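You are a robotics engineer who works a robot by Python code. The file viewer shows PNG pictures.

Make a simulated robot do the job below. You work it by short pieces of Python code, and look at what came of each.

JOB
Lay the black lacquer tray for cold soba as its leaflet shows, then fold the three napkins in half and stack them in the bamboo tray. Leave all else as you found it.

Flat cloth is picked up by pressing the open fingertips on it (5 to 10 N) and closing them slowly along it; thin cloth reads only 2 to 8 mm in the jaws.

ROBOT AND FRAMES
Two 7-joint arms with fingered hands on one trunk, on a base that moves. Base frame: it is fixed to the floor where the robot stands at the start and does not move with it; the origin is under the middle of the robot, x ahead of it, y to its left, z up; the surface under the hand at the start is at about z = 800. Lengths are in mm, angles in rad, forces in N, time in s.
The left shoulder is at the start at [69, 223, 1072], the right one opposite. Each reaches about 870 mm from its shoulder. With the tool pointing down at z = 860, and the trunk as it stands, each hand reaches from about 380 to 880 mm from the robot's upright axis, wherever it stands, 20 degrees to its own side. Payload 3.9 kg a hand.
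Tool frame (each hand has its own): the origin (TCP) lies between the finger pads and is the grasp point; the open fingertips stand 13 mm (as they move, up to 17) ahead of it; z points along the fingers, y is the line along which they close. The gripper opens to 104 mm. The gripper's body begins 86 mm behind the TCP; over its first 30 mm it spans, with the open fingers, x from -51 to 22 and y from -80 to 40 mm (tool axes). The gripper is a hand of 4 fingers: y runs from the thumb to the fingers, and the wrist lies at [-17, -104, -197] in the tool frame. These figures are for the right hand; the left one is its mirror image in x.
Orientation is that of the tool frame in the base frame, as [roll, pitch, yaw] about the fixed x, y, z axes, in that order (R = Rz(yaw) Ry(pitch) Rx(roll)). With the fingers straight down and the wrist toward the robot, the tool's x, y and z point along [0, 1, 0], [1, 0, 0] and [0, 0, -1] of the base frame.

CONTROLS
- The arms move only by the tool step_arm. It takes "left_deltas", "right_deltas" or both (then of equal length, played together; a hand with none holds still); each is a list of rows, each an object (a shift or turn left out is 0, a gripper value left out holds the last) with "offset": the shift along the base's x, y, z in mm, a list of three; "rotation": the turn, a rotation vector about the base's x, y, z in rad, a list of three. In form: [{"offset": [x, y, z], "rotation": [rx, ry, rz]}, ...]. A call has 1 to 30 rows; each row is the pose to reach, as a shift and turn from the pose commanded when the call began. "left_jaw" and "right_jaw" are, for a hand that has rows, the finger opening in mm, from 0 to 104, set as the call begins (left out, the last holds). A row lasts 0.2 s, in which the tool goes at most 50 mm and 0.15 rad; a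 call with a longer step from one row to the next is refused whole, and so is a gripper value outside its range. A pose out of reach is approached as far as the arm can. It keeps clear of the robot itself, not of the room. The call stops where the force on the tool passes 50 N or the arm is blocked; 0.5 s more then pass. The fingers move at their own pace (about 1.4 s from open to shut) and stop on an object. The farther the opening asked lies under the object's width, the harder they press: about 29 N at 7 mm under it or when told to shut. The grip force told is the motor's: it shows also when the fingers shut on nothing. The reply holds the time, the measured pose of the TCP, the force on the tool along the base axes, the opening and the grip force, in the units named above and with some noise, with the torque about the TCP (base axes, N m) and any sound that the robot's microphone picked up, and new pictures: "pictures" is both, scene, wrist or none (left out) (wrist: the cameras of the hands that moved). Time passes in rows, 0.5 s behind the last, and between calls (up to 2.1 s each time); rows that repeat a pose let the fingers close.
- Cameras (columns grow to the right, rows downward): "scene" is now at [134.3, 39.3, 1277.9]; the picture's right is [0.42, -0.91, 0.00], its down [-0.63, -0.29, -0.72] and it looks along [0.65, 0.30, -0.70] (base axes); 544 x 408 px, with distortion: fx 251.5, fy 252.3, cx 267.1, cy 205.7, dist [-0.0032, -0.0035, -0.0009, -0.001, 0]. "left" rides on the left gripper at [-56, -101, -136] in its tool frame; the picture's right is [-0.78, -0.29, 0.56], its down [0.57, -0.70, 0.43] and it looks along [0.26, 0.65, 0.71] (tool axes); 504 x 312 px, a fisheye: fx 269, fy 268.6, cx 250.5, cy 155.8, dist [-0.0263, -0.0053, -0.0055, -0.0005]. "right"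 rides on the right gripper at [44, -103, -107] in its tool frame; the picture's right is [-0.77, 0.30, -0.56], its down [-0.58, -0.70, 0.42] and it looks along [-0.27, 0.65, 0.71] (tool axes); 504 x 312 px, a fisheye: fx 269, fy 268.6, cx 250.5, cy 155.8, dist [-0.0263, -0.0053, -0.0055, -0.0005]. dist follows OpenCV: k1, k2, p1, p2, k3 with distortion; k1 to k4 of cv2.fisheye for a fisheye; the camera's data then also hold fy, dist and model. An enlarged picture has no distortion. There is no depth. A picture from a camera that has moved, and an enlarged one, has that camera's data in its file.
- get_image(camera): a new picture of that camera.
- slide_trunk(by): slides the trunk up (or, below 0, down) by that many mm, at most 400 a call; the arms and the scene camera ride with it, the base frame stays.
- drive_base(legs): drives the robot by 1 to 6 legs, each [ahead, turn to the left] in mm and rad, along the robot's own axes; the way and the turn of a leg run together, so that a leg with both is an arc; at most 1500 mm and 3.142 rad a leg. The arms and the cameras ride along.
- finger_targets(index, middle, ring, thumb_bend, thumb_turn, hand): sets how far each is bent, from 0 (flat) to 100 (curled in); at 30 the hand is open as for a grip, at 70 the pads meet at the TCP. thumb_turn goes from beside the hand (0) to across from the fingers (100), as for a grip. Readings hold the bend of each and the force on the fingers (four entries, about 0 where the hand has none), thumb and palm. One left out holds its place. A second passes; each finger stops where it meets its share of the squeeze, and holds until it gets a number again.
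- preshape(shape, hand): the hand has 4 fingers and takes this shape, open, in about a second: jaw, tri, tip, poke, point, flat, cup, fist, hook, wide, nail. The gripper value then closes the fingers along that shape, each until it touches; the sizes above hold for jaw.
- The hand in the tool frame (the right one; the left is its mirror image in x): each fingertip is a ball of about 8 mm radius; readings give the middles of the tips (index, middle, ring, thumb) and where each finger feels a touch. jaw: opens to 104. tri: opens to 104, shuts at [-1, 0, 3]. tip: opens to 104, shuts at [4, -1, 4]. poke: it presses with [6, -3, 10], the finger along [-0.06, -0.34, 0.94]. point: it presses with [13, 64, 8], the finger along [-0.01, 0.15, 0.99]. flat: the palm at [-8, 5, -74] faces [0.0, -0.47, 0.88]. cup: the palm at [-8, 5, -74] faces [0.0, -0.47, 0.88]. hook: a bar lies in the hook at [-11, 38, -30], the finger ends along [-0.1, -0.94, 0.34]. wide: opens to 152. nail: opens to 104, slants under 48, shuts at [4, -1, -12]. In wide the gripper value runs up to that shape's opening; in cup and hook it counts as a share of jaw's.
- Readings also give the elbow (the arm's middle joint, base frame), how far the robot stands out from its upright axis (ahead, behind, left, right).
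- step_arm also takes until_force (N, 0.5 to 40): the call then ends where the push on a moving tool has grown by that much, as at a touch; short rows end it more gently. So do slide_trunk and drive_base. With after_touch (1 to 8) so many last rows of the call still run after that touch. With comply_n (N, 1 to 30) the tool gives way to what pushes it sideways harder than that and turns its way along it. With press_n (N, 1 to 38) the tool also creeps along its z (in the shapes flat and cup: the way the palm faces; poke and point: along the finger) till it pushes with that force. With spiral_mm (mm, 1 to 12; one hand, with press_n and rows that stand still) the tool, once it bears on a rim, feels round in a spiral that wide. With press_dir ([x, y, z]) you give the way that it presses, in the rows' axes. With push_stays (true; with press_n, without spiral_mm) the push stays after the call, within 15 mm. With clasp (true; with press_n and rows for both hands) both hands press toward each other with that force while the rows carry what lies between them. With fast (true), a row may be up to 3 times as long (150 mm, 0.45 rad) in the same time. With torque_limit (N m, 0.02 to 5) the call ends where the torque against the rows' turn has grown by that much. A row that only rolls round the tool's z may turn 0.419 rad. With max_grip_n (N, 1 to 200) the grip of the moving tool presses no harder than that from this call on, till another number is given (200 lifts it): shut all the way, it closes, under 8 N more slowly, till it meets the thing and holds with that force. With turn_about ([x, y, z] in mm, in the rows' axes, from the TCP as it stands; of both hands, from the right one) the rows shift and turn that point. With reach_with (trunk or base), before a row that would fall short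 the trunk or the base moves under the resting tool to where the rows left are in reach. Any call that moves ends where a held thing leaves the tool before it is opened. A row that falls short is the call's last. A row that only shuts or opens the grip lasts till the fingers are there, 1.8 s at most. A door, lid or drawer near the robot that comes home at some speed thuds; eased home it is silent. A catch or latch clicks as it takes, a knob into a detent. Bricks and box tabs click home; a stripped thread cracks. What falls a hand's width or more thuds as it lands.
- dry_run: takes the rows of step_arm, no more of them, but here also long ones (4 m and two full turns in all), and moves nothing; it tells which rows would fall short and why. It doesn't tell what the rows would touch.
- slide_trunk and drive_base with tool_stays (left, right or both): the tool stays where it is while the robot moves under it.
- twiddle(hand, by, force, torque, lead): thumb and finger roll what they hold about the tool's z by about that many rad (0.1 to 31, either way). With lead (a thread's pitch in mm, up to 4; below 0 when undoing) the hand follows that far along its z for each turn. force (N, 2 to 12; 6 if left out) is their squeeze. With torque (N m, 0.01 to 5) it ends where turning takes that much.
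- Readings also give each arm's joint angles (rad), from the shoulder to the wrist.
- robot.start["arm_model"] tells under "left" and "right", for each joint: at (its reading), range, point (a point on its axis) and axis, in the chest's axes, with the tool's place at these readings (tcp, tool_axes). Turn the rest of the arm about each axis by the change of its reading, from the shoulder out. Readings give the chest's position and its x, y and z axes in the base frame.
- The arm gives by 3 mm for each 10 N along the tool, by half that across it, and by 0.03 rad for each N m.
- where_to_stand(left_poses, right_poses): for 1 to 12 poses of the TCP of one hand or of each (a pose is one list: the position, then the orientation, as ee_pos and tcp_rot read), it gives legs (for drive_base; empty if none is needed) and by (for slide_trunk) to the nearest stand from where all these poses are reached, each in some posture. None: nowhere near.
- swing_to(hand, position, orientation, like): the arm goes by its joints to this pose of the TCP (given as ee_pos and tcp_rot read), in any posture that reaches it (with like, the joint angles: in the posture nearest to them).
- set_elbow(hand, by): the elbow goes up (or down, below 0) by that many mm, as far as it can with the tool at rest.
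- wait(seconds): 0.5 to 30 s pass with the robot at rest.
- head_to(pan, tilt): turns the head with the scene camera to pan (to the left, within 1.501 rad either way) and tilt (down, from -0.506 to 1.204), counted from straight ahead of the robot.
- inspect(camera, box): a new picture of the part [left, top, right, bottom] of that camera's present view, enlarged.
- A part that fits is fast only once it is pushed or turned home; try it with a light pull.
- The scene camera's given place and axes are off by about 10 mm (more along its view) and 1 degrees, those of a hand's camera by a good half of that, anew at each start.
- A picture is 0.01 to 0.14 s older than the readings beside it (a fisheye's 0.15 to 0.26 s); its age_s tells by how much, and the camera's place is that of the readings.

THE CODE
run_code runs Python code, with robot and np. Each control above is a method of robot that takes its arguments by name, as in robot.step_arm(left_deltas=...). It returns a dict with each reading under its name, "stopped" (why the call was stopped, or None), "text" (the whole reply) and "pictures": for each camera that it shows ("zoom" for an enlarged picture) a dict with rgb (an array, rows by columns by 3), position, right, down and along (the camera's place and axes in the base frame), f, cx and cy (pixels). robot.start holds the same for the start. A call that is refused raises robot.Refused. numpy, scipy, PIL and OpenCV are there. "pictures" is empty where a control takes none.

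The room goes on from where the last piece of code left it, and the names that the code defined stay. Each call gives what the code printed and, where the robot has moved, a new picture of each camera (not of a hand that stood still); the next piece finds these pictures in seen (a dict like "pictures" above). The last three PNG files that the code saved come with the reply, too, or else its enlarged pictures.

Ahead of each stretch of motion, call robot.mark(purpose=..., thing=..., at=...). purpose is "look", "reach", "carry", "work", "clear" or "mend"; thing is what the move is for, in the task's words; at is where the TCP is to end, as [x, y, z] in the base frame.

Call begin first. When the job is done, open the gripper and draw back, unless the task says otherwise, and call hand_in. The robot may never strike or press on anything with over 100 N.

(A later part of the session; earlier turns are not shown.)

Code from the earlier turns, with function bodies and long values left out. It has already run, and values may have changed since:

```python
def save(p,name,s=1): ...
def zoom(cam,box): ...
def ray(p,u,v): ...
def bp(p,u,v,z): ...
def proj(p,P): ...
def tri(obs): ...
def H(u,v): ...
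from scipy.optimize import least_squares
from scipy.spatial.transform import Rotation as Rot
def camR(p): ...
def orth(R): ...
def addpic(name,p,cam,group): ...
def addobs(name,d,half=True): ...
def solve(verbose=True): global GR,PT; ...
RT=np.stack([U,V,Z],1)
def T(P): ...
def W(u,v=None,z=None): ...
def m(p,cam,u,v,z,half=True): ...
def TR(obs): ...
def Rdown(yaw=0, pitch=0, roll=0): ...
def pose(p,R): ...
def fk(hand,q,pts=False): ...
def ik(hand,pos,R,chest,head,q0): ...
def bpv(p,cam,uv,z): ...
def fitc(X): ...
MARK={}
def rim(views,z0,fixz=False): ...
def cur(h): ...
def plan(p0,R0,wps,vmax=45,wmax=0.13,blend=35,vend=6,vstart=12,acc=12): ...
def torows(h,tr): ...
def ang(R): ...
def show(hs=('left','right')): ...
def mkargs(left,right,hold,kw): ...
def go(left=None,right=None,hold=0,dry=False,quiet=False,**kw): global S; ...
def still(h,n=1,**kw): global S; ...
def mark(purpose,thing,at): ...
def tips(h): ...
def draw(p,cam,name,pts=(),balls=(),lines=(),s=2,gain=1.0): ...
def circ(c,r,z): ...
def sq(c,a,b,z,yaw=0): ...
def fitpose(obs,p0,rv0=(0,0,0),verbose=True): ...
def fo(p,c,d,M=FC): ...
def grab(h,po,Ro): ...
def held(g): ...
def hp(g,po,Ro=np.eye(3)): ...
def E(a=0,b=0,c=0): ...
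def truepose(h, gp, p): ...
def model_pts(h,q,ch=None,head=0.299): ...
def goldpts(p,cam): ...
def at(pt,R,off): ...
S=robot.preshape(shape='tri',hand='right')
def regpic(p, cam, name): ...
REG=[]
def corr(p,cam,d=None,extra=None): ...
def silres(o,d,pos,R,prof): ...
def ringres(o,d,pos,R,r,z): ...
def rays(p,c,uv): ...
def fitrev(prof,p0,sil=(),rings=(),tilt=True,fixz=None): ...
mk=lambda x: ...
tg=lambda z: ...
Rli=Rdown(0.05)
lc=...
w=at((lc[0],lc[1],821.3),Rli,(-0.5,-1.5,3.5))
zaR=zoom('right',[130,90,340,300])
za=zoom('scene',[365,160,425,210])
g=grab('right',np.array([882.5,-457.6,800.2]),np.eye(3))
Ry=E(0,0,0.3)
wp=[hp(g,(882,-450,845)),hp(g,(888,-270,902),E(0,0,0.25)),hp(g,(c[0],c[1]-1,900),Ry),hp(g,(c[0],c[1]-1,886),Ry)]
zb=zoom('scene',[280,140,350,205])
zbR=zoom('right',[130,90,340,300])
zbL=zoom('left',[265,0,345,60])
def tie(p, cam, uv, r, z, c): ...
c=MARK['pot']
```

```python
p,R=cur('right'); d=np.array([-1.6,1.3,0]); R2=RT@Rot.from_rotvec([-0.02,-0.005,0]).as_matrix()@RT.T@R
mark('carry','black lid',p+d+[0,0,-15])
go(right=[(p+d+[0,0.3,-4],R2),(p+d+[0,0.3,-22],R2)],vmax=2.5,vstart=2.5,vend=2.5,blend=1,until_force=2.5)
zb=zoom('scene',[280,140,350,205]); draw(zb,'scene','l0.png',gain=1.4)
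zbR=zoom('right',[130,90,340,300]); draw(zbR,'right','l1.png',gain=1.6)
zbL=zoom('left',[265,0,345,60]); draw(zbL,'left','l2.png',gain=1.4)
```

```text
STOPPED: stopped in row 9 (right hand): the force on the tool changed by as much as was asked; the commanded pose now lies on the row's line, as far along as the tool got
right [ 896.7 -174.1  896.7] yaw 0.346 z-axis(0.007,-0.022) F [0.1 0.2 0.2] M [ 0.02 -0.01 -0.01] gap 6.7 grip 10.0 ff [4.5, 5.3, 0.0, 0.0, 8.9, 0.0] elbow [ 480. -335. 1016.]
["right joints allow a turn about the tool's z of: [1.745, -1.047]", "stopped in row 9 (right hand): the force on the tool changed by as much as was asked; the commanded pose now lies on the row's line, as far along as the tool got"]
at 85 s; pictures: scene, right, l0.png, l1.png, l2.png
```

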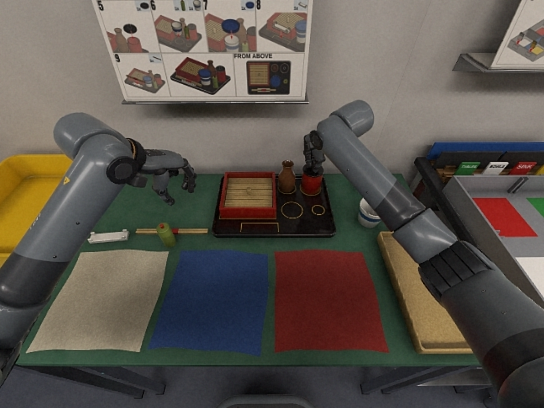

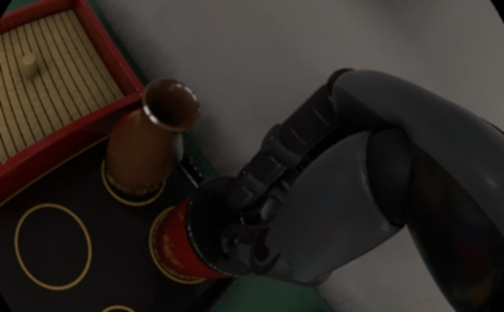

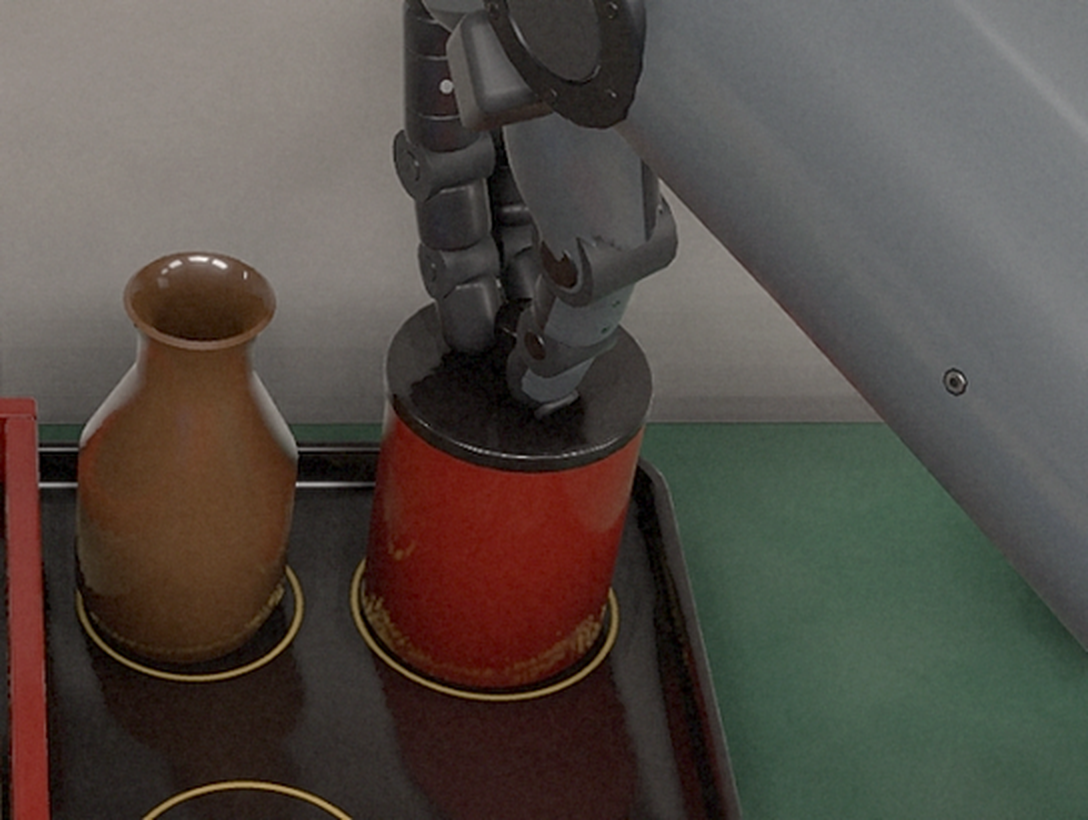

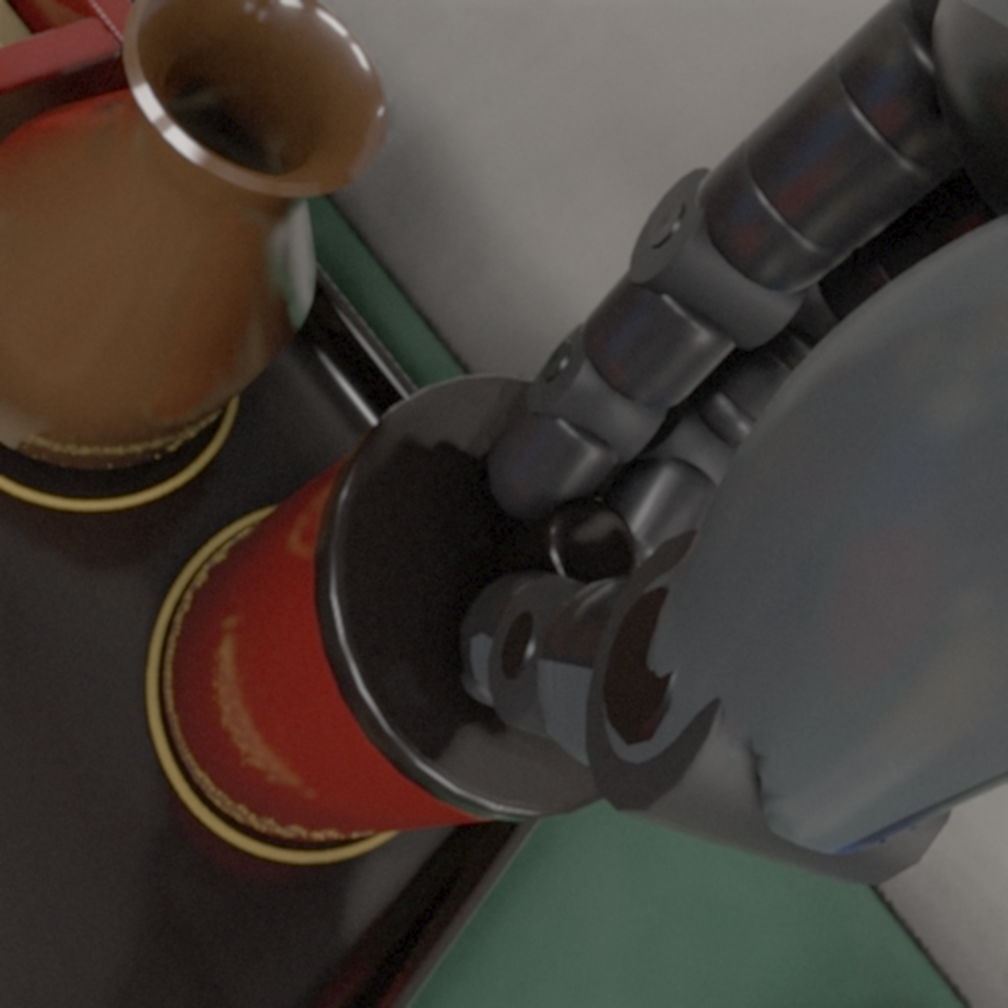

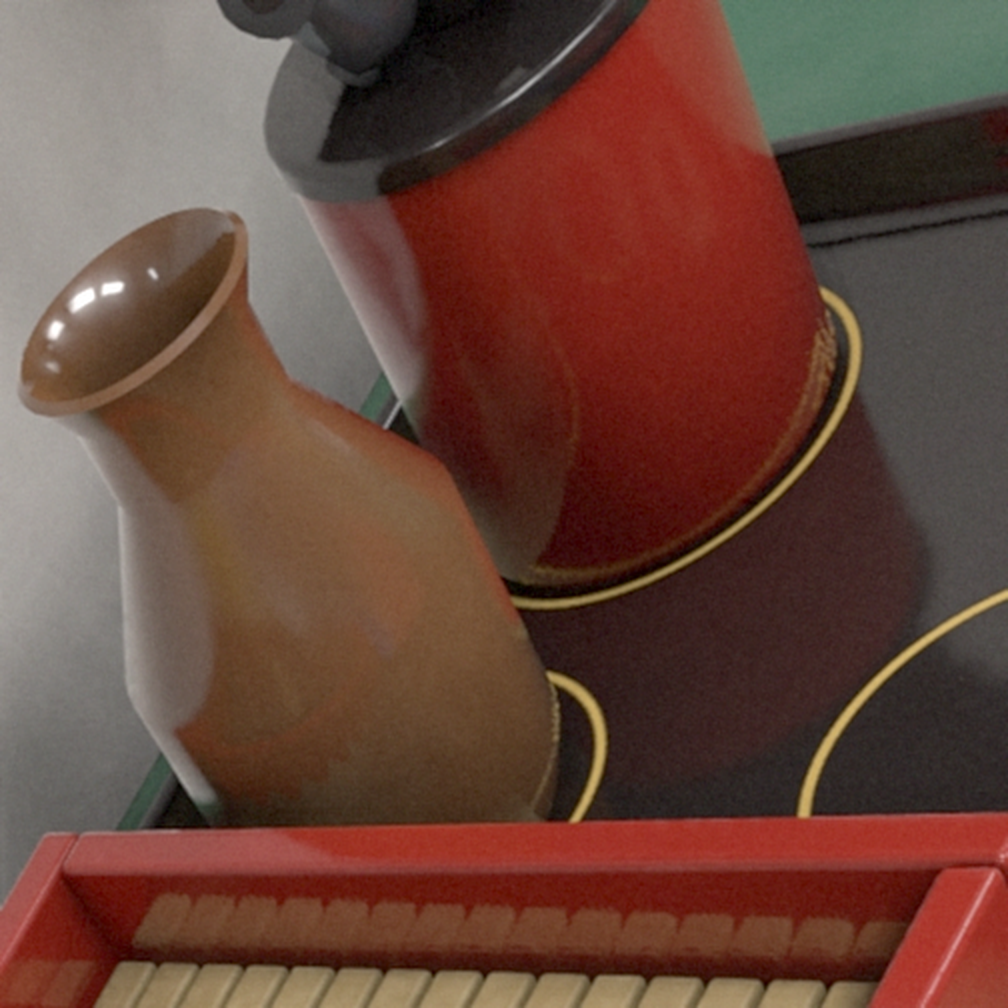

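```python
p,R=cur('right')
mark('clear','black lid',p+[0,0,28])
still('right',1,right_jaw=36)
CU=np.array([764,-331.5,850]); Rcu=Rdown(-0.45)
w=at(CU+[0,0,45],Rcu,(-0.5,0,3.5))
go(right=[(p+[-1,-1,30],None),((870,-215,930),None)],quiet=True,blend=10,vend=25)
SH=np.array([688.8,230,858]); Rsh=Rdown(-0.35); wl=at(SH+[0,0,48],Rsh,(0.5,-1,3.5))
mark('reach','cup and green shaker',w)
go(right=[(w+[6,8,22],Rcu),(w,Rcu)],left=[(wl+[3,-6,20],Rsh),(wl,Rsh)],right_jaw=99,left_jaw=56,vstart=25,blend=18)
print(tips('right'),tips('left'))
za=zoom('scene',[265,135,395,235]); draw(za,'scene','l0.png',lines=[circ(CU,38.2,860.8)])
zaR=zoom('right',[80,50,340,310]); draw(zaR,'right','l1.png',[],tips('right'),[circ(CU,38.2,860.8)],gain=1.3)
zaL=zoom('left',[160,90,380,310]); draw(zaL,'left','l2.png',[(688.8,230,879)],tips('left'),[circ(SH,16.3,870),circ(SH,16,800.2)])
```

```text
right [ 896.6 -174.2  897.1] yaw 0.346 z-axis(0.007,-0.022) F [-0.5 -0.3  1.3] M [0.01 0.05 0.01] gap 36.1 grip 0.1 ff [0.1, 0.0, 0.0, 0.0, 1.2, 0.1] elbow [ 480. -335. 1016.]
["right joints allow a turn about the tool's z of: [1.745, -1.047]"]
left [689.7 229.2 909.7] yaw -0.347 z-axis(-0.003,-0.002) F [-0.   0.5 -0.2] M [-0.06 -0.03 -0.02] gap 54.3 grip 0.0 ff [0.0, 0.0, 0.0, 0.0, 0.0, 0.1] elbow [297. 390. 962.]
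right [ 764.2 -331.1  898. ] yaw -0.445 z-axis(0.001,0.002) F [0.1 0.1 0. ] M [-0.02  0.02 -0.02] gap 95.5 grip 0.0 ff [0.1, 0.1, 0.1, 0.1, 0.0, 0.0] elbow [ 359. -404.  955.]
["left joints allow a turn about the tool's z of: [3.665, -1.222]", "right joints allow a turn about the tool's z of: [2.618, -4.014]"]
[[ 819.4 -344.2  893.8]
 [ 811.1 -366.4  894. ]
 [ 745.2 -354.6  951.7]
 [ 711.7 -305.4  896.1]] [[718.9 207.6 905.7]
 [727.3 227.5 905.1]
 [693.1 260.1 963.3]
 [655.9 241.8 906.4]]
at 90 s; pictures: scene, right, left, l0.png, l1.png, l2.png
```

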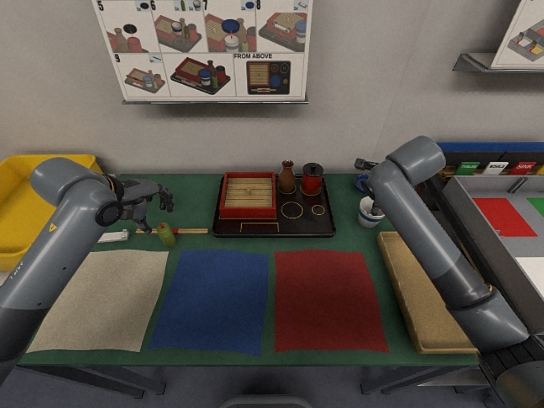

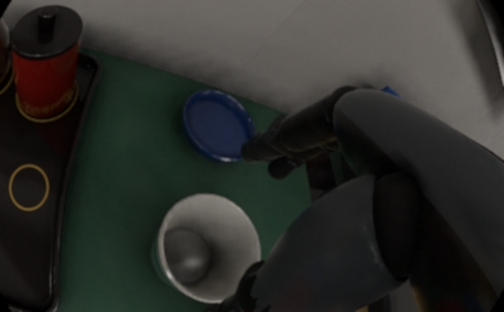

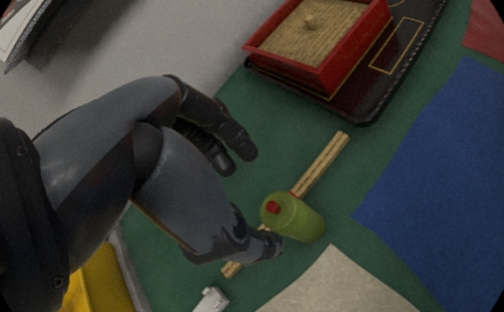

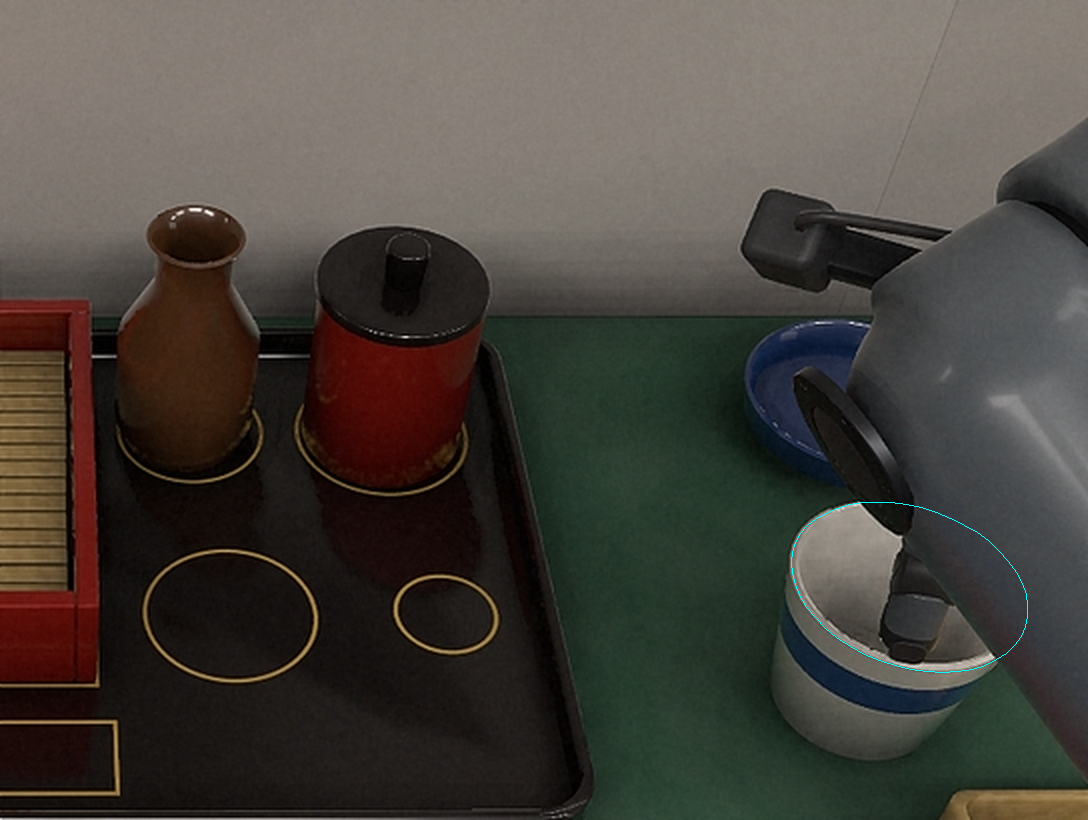

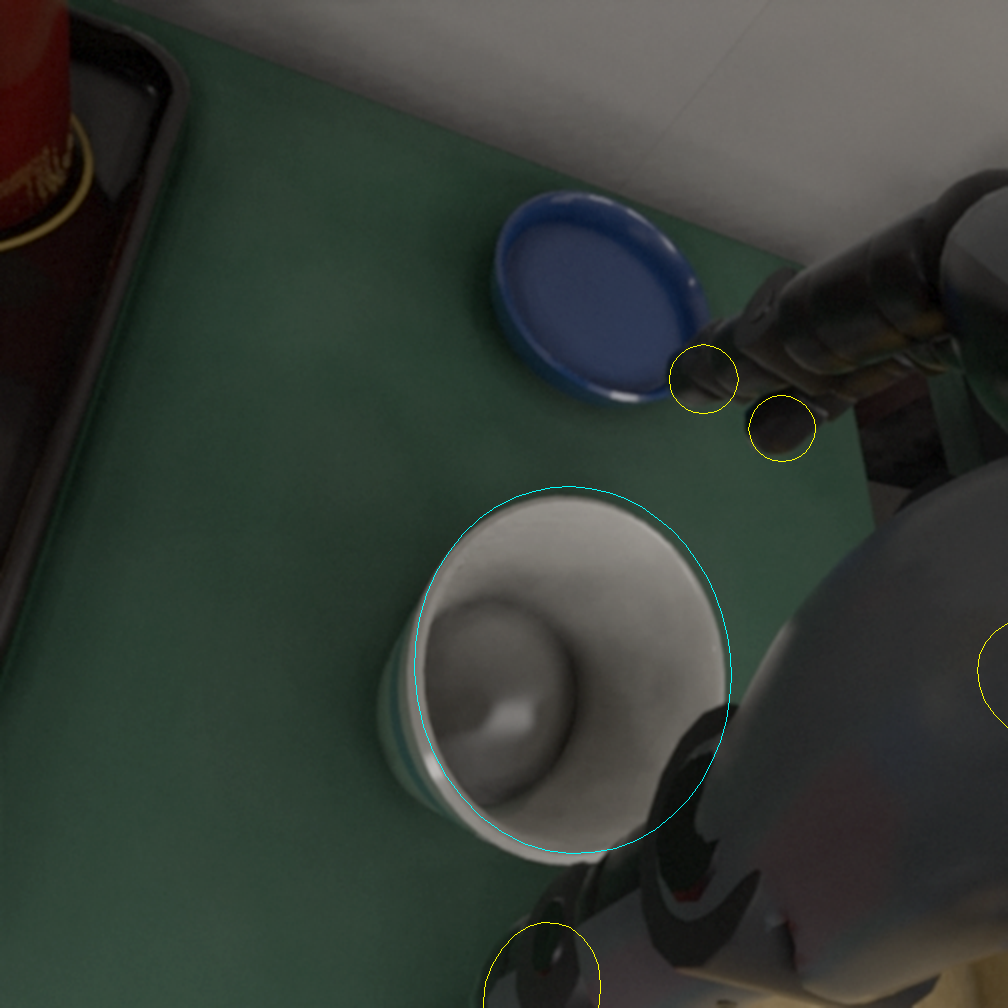

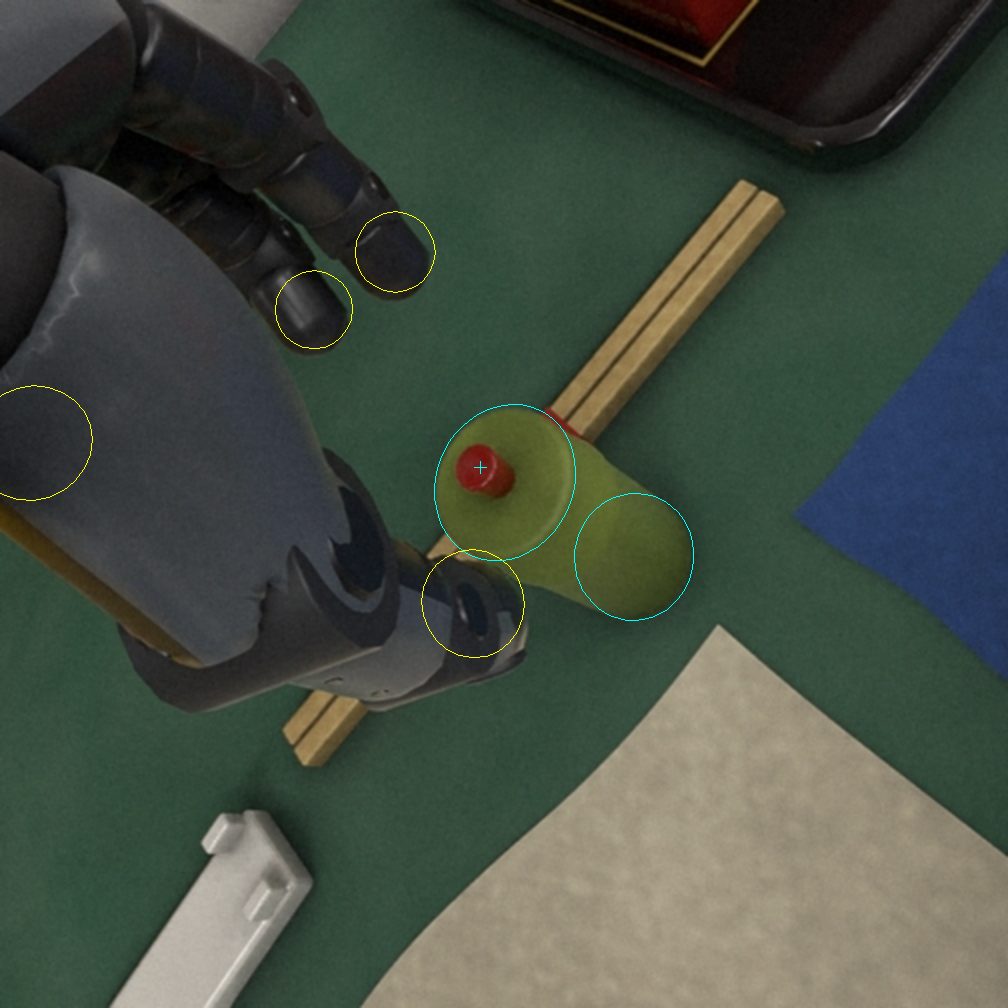

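```python
w=at(CU+[-2,0,-1],Rcu,(-0.5,0,3.5)); wl=at(SH+[0,0,-1],Rsh,(0.5,-1,3.5))
mark('reach','cup and green shaker',w)
go(right=[(w,Rcu)],left=[(wl,Rsh)],vmax=13,vend=4,quiet=True)
S=robot.step_arm(left_deltas=[dict(offset=[0,0,0])]*2,right_deltas=[dict(offset=[0,0,0])]*2,left_jaw=0,right_jaw=0,max_grip_n=11); show()
print(S['right_fingertips'],S['left_fingertips'])
zaR=zoom('right',[80,50,340,310]); draw(zaR,'right','l1.png',gain=1.3)
zaL=zoom('left',[160,90,380,310]); draw(zaL,'left','l2.png')
```

```text
left [689.1 229.7 859.8] yaw -0.354 z-axis(0.003,0.003) F [0.2 0.4 0.1] M [-0.06  0.03 -0.04] gap 26.5 grip 8.6 ff [4.9, 3.0, 0.1, 0.0, 7.8, 0.0] elbow [278. 384. 952.]
right [ 762.8 -330.3  852.4] yaw -0.450 z-axis(-0.005,0.002) F [ 0.3  0.1 -0.1] M [-0.03 -0.02 -0.01] gap 74.3 grip 11.1 ff [5.3, 5.4, 0.1, 0.1, 10.3, 0.1] elbow [ 345. -402.  948.]
["left joints allow a turn about the tool's z of: [3.665, -1.745]", "right joints allow a turn about the tool's z of: [2.618, -3.84]"]
[[11.0, 48.6, 5.6], [-11.3, 41.4, 4.8], [-29.9, -6.7, -62.2], [0.1, -41.2, 3.3]] [[-9.0, 19.7, 4.1], [10.4, 17.3, 3.2], [29.9, -6.6, -61.5], [-0.4, -23.7, 3.0]]
at 94 s; pictures: scene, right, left, l1.png, l2.png
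```

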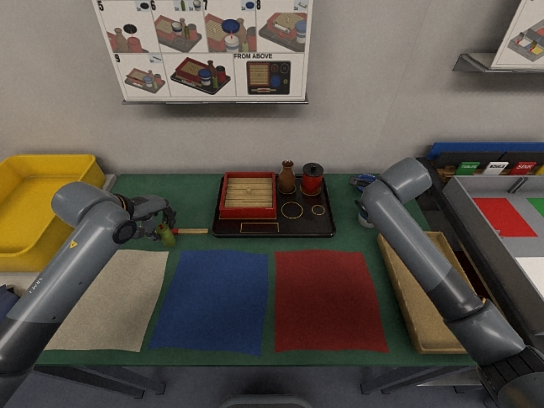

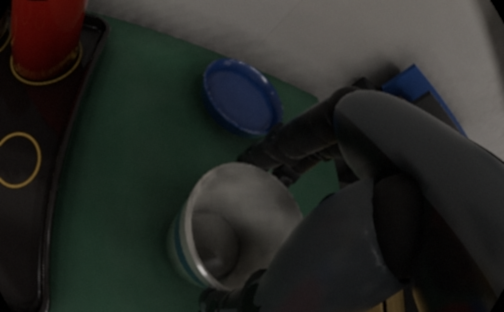

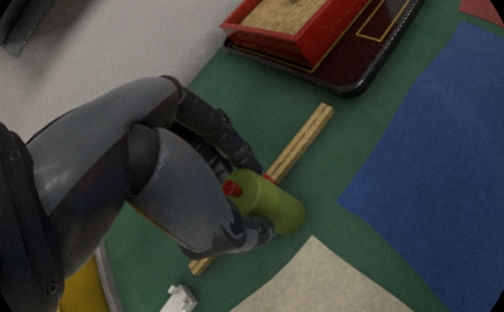

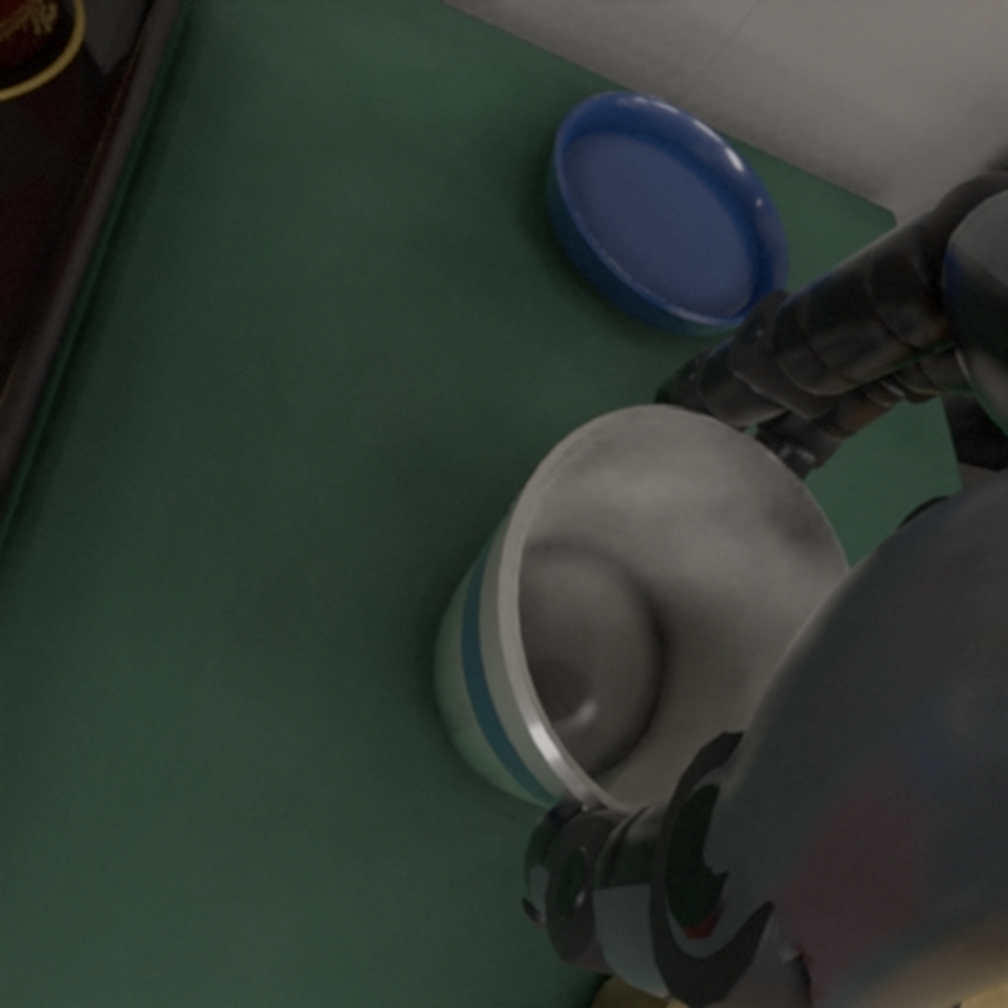

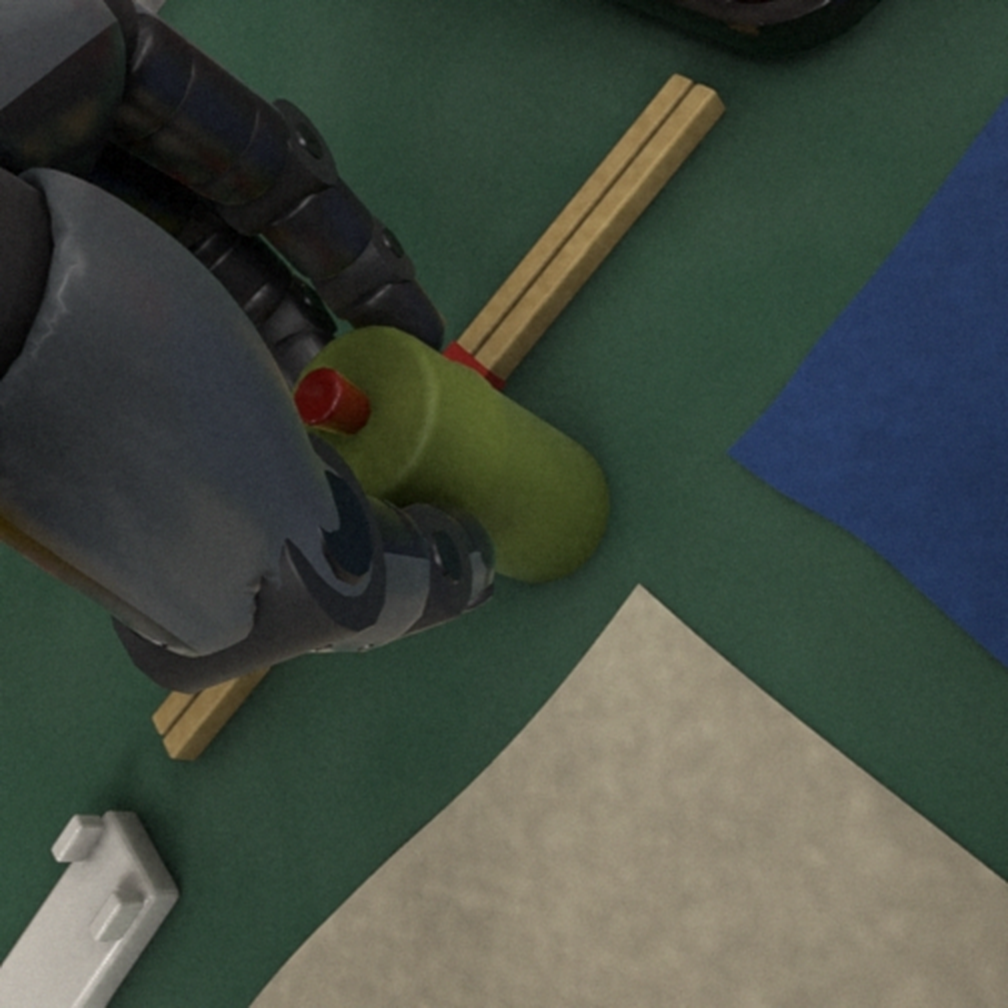

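```python
gc=grab('right',np.array([763.5,-331,800.2]),np.eye(3)); gs=grab('left',np.array([688.8,230,800.2]),np.eye(3))
c=MARK['cup']
wp=[hp(gc,(765,-328,838)),hp(gc,(778,-170,836)),hp(gc,(c[0]-3,c[1]-3,828)),hp(gc,(c[0]-1,c[1]-2,815))]
wl=[hp(gs,(689,228,845)),hp(gs,(695,175,880),E(0,0,-0.2))]
mark('carry','cup',wp[-1][0])
go(right=wp,left=wl,vmax=32,blend=22,vend=4,vstart=6,acc=7)
print(S['right_fingertips'],S['left_fingertips'])
zb=zoom('scene',[250,150,340,240]); draw(zb,'scene','l0.png',lines=[circ(c,38.2,815+60.6),circ(c,27,815)])
zbR=zoom('right',[80,50,340,310]); draw(zbR,'right','l1.png',gain=1.3,lines=[circ(c,38.2,815+60.6),circ(c,27,815)])
zbL=zoom('left',[270,0,410,110]); draw(zbL,'left','l2.png',lines=[circ(c,38.2,815+60.6),circ(c,27,815)])
```

```text
left [696.  174.4 939.6] yaw -0.548 z-axis(0.006,0.002) F [ 0.4  0.2 -0.2] M [-0.    0.05 -0.02] gap 23.7 grip 10.9 ff [6.1, 4.1, 0.0, 0.0, 10.0, 0.1] elbow [338. 385. 972.]
right [ 798.4 -111.3  867. ] yaw -0.452 z-axis(-0.006,0.001) F [ 0.1  0.1 -1.3] M [-0.01  0.01 -0.01] gap 74.5 grip 11.3 ff [4.8, 5.3, 0.0, 0.0, 10.1, 0.1] elbow [ 439. -287.  958.]
["left joints allow a turn about the tool's z of: [3.491, -1.222]", "right joints allow a turn about the tool's z of: [1.047, -2.793]"]
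[[11.0, 48.6, 5.6], [-11.3, 41.4, 4.8], [-30.2, -4.2, -64.2], [0.1, -41.2, 3.3]] [[-7.6, 18.4, 4.3], [10.6, 16.7, 3.0], [30.0, -3.9, -65.3], [1.0, -24.1, 2.6]]
at 97 s; pictures: scene, right, left, l0.png, l1.png, l2.png
```

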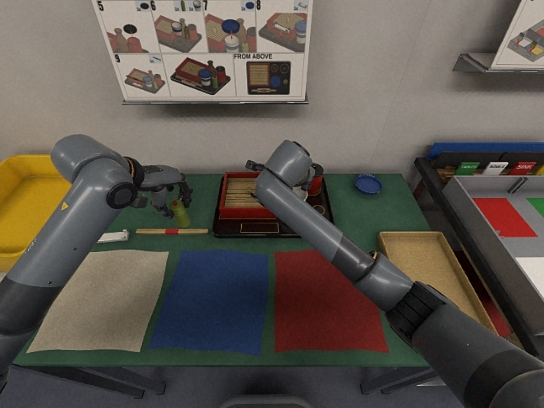

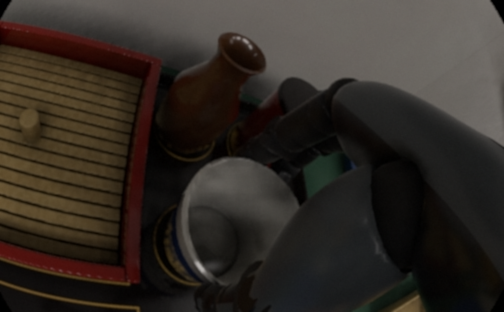

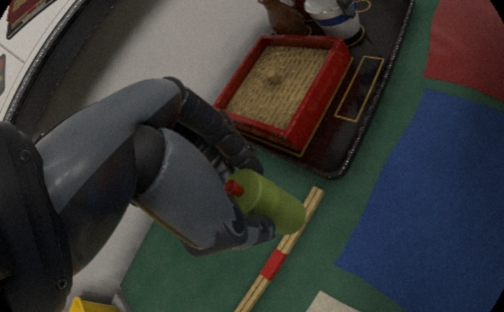

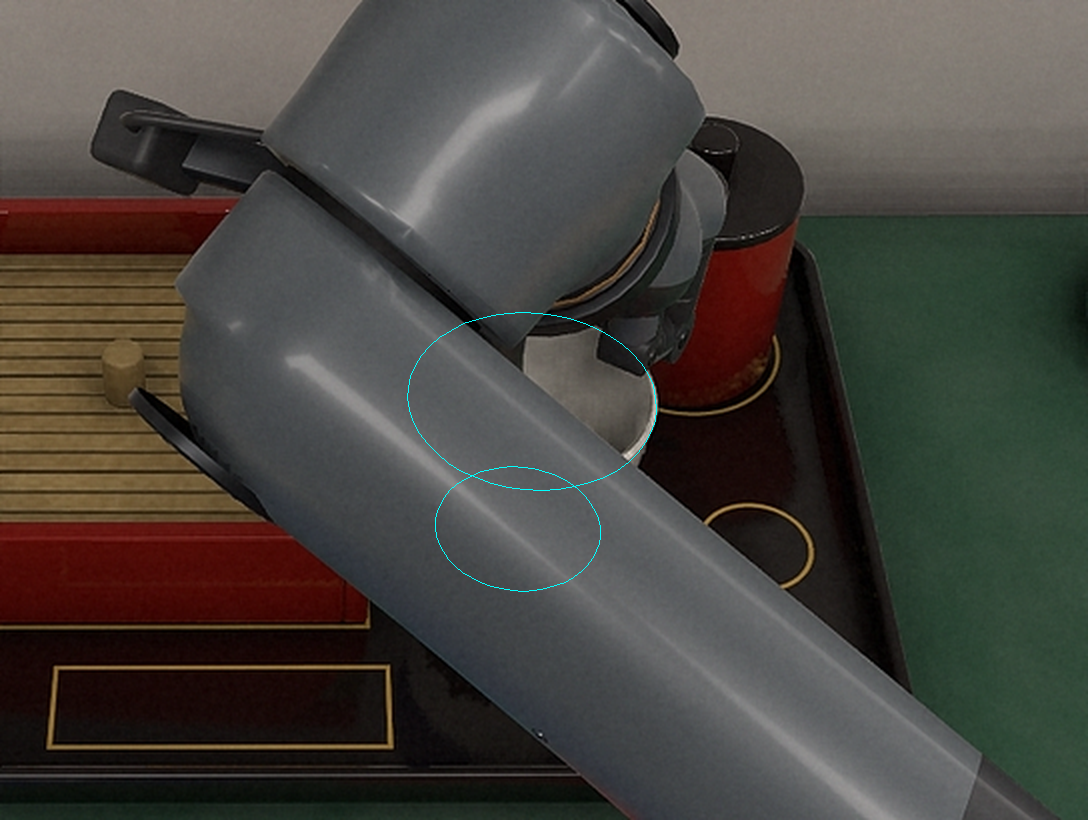

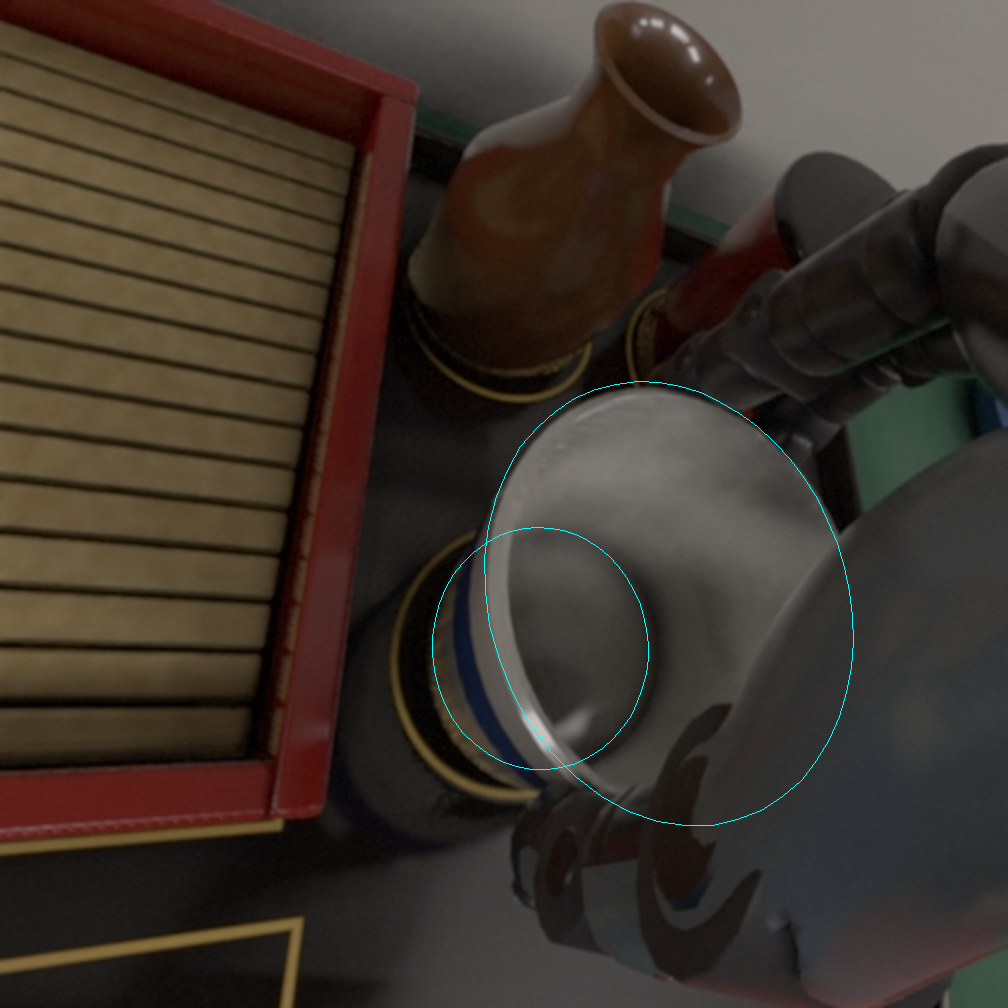

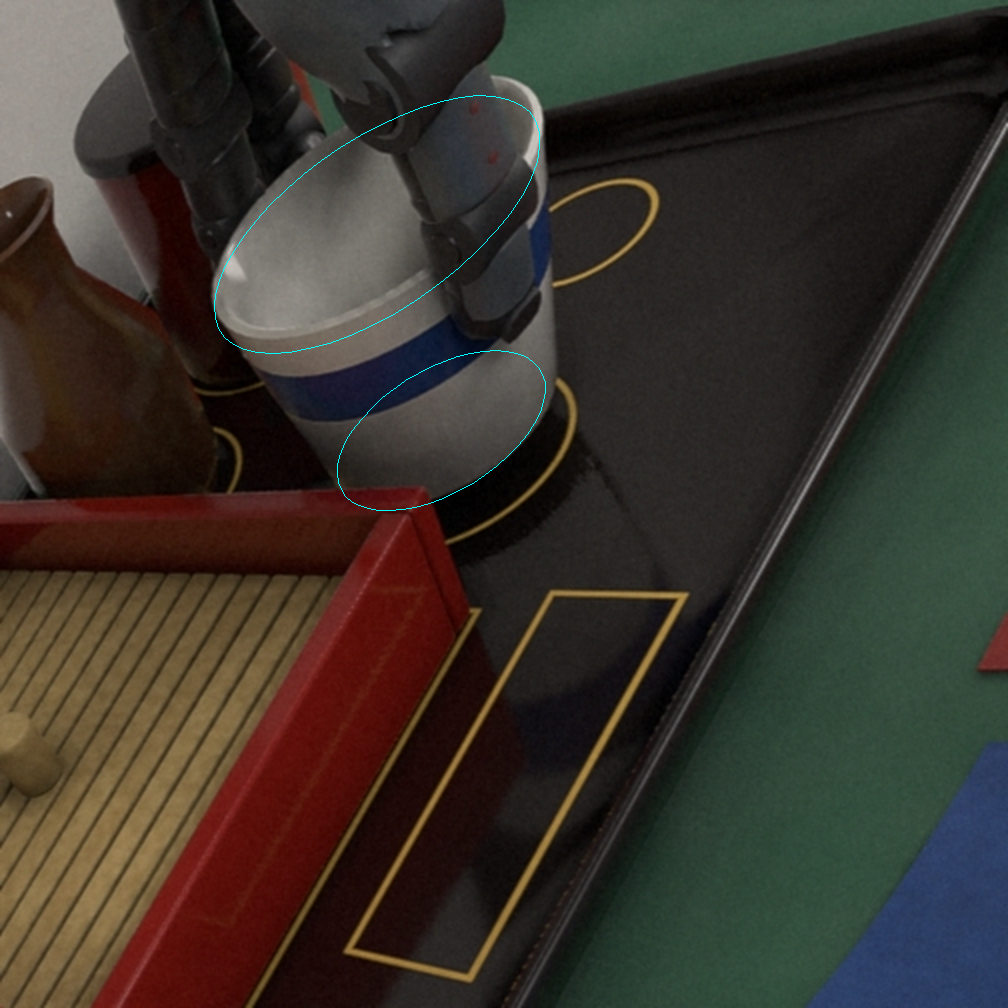

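```python
p,R=cur('right')
mark('carry','cup',p+[1.2,0,-11])
go(right=[(p+[1.2,0,-4],None),(p+[1.2,0,-18],None)],vmax=3,vstart=3,vend=3,blend=1,until_force=3)
zbR=zoom('right',[80,50,340,310]); draw(zbR,'right','l1.png',gain=1.3)
zbL=zoom('left',[270,0,410,110]); draw(zbL,'left','l2.png',lines=[circ(c,38.2,805.5+60.6),circ(c,27,805.5),circ(c,31.3,805.5)])
```

```text
STOPPED: stopped in row 6 (right hand): the force on the tool changed by as much as was asked; the commanded pose now lies on the row's line, as far along as the tool got
right [ 799.6 -111.4  856.6] yaw -0.452 z-axis(-0.005,0.002) F [ 0.1  0.1 -1.2] M [-0.01  0.    0.  ] gap 74.5 grip 10.9 ff [4.6, 5.8, 0.0, 0.0, 10.2, 0.0] elbow [ 437. -287.  956.]
["right joints allow a turn about the tool's z of: [1.222, -2.793]", "stopped in row 6 (right hand): the force on the tool changed by as much as was asked; the commanded pose now lies on the row's line, as far along as the tool got"]
at 99 s; pictures: scene, right, l1.png, l2.png
```

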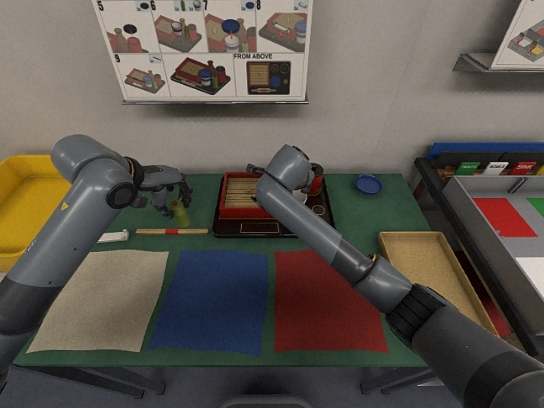

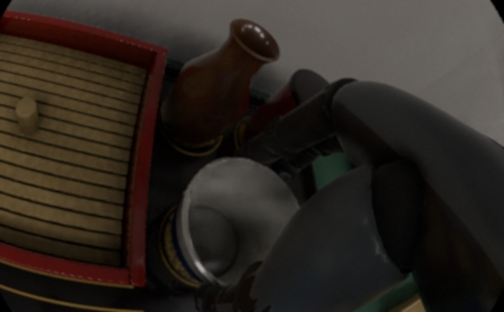

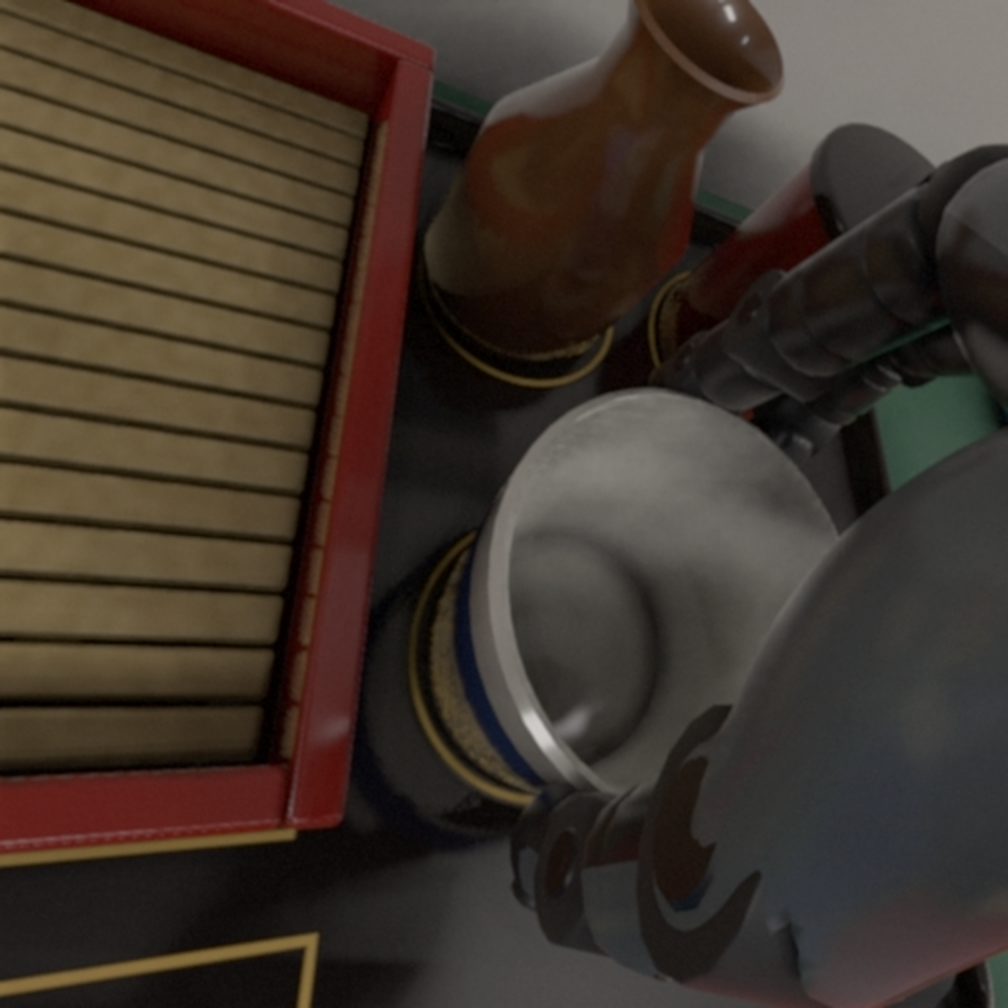

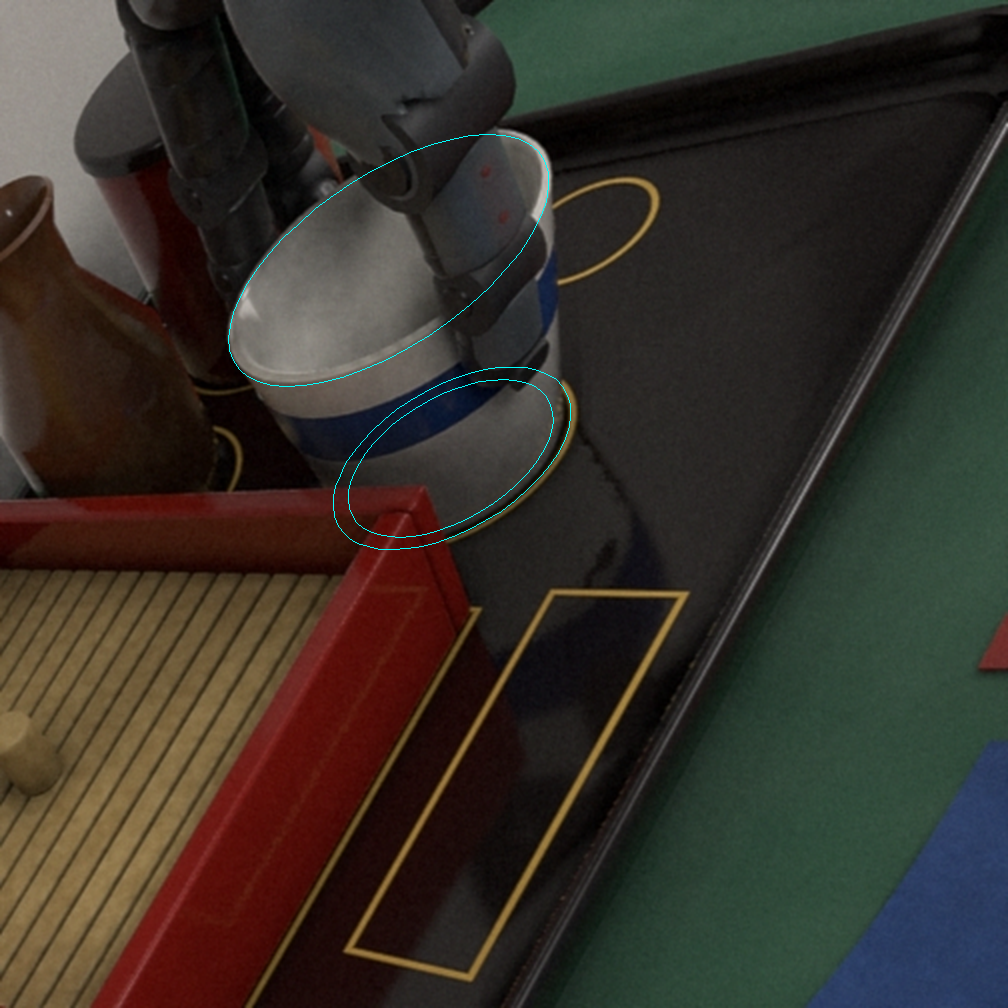

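```python
p,R=cur('right')
mark('clear','cup',(830,-400,915))
go(right=[(p+[0,0,-0.8],None)],right_jaw=96,quiet=True)
go(right=[(p+[-2,0,55],None),((800,-300,925),None),((830,-400,915),Rdown(-0.3))],blend=25)
c=MARK['shaker']; Ry=E(0,0,-0.4)
wl=[hp(gs,(735,-90,888),E(0,0,-0.35)),hp(gs,(c[0]-3,c[1]+2,870),Ry),hp(gs,(c[0],c[1],815),Ry)]
go(left=wl,dry=True)
mark('carry','green shaker',wl[-1][0])
go(left=wl,vmax=36,blend=22,vend=4,vstart=8,acc=8)
zb=zoom('scene',[265,160,355,240]); draw(zb,'scene','l0.png',lines=[circ(MARK['cup'],38.2,805.5+60.6),circ(c,16,815),circ(c,16.3,885)])
zbR=zoom('right',[0,80,130,230]); draw(zbR,'right','l1.png',gain=1.3,lines=[circ(c,16,815),circ(c,18.4,805.5)])
zbL=zoom('left',[200,130,400,312]); draw(zbL,'left','l2.png',lines=[circ(c,16,815),circ(c,18.4,805.5)])
```

```text
right [ 830.1 -401.   915.7] yaw -0.302 z-axis(-0.002,0.000) F [-0.2 -0.2  0. ] M [ 0.02 -0.04  0.02] gap 92.2 grip 0.0 ff [0.0, 0.0, 0.0, 0.0, 0.0, 0.0] elbow [ 399. -415.  990.]
["right joints allow a turn about the tool's z of: [1.92, -1.745]"]
13 rows; every row is in reach
left fingertips at the last pose, as now bent (base frame): [[834.0, 38.0, 871.0], [840.0, 56.0, 871.0], [829.0, 83.0, 940.0], [799.0, 65.0, 872.0]]
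left [ 800.2 -189.5  874.3] yaw -0.757 z-axis(0.000,0.003) F [ 0.1 -0.  -0.5] M [0.   0.01 0.  ] gap 23.9 grip 11.5 ff [7.2, 3.9, 0.0, 0.0, 10.5, 0.1] elbow [ 512.  164. 1047.]
["left joints allow a turn about the tool's z of: [0.873, -1.222]"]
at 106 s; pictures: scene, right, left, l0.png, l1.png, l2.png
```

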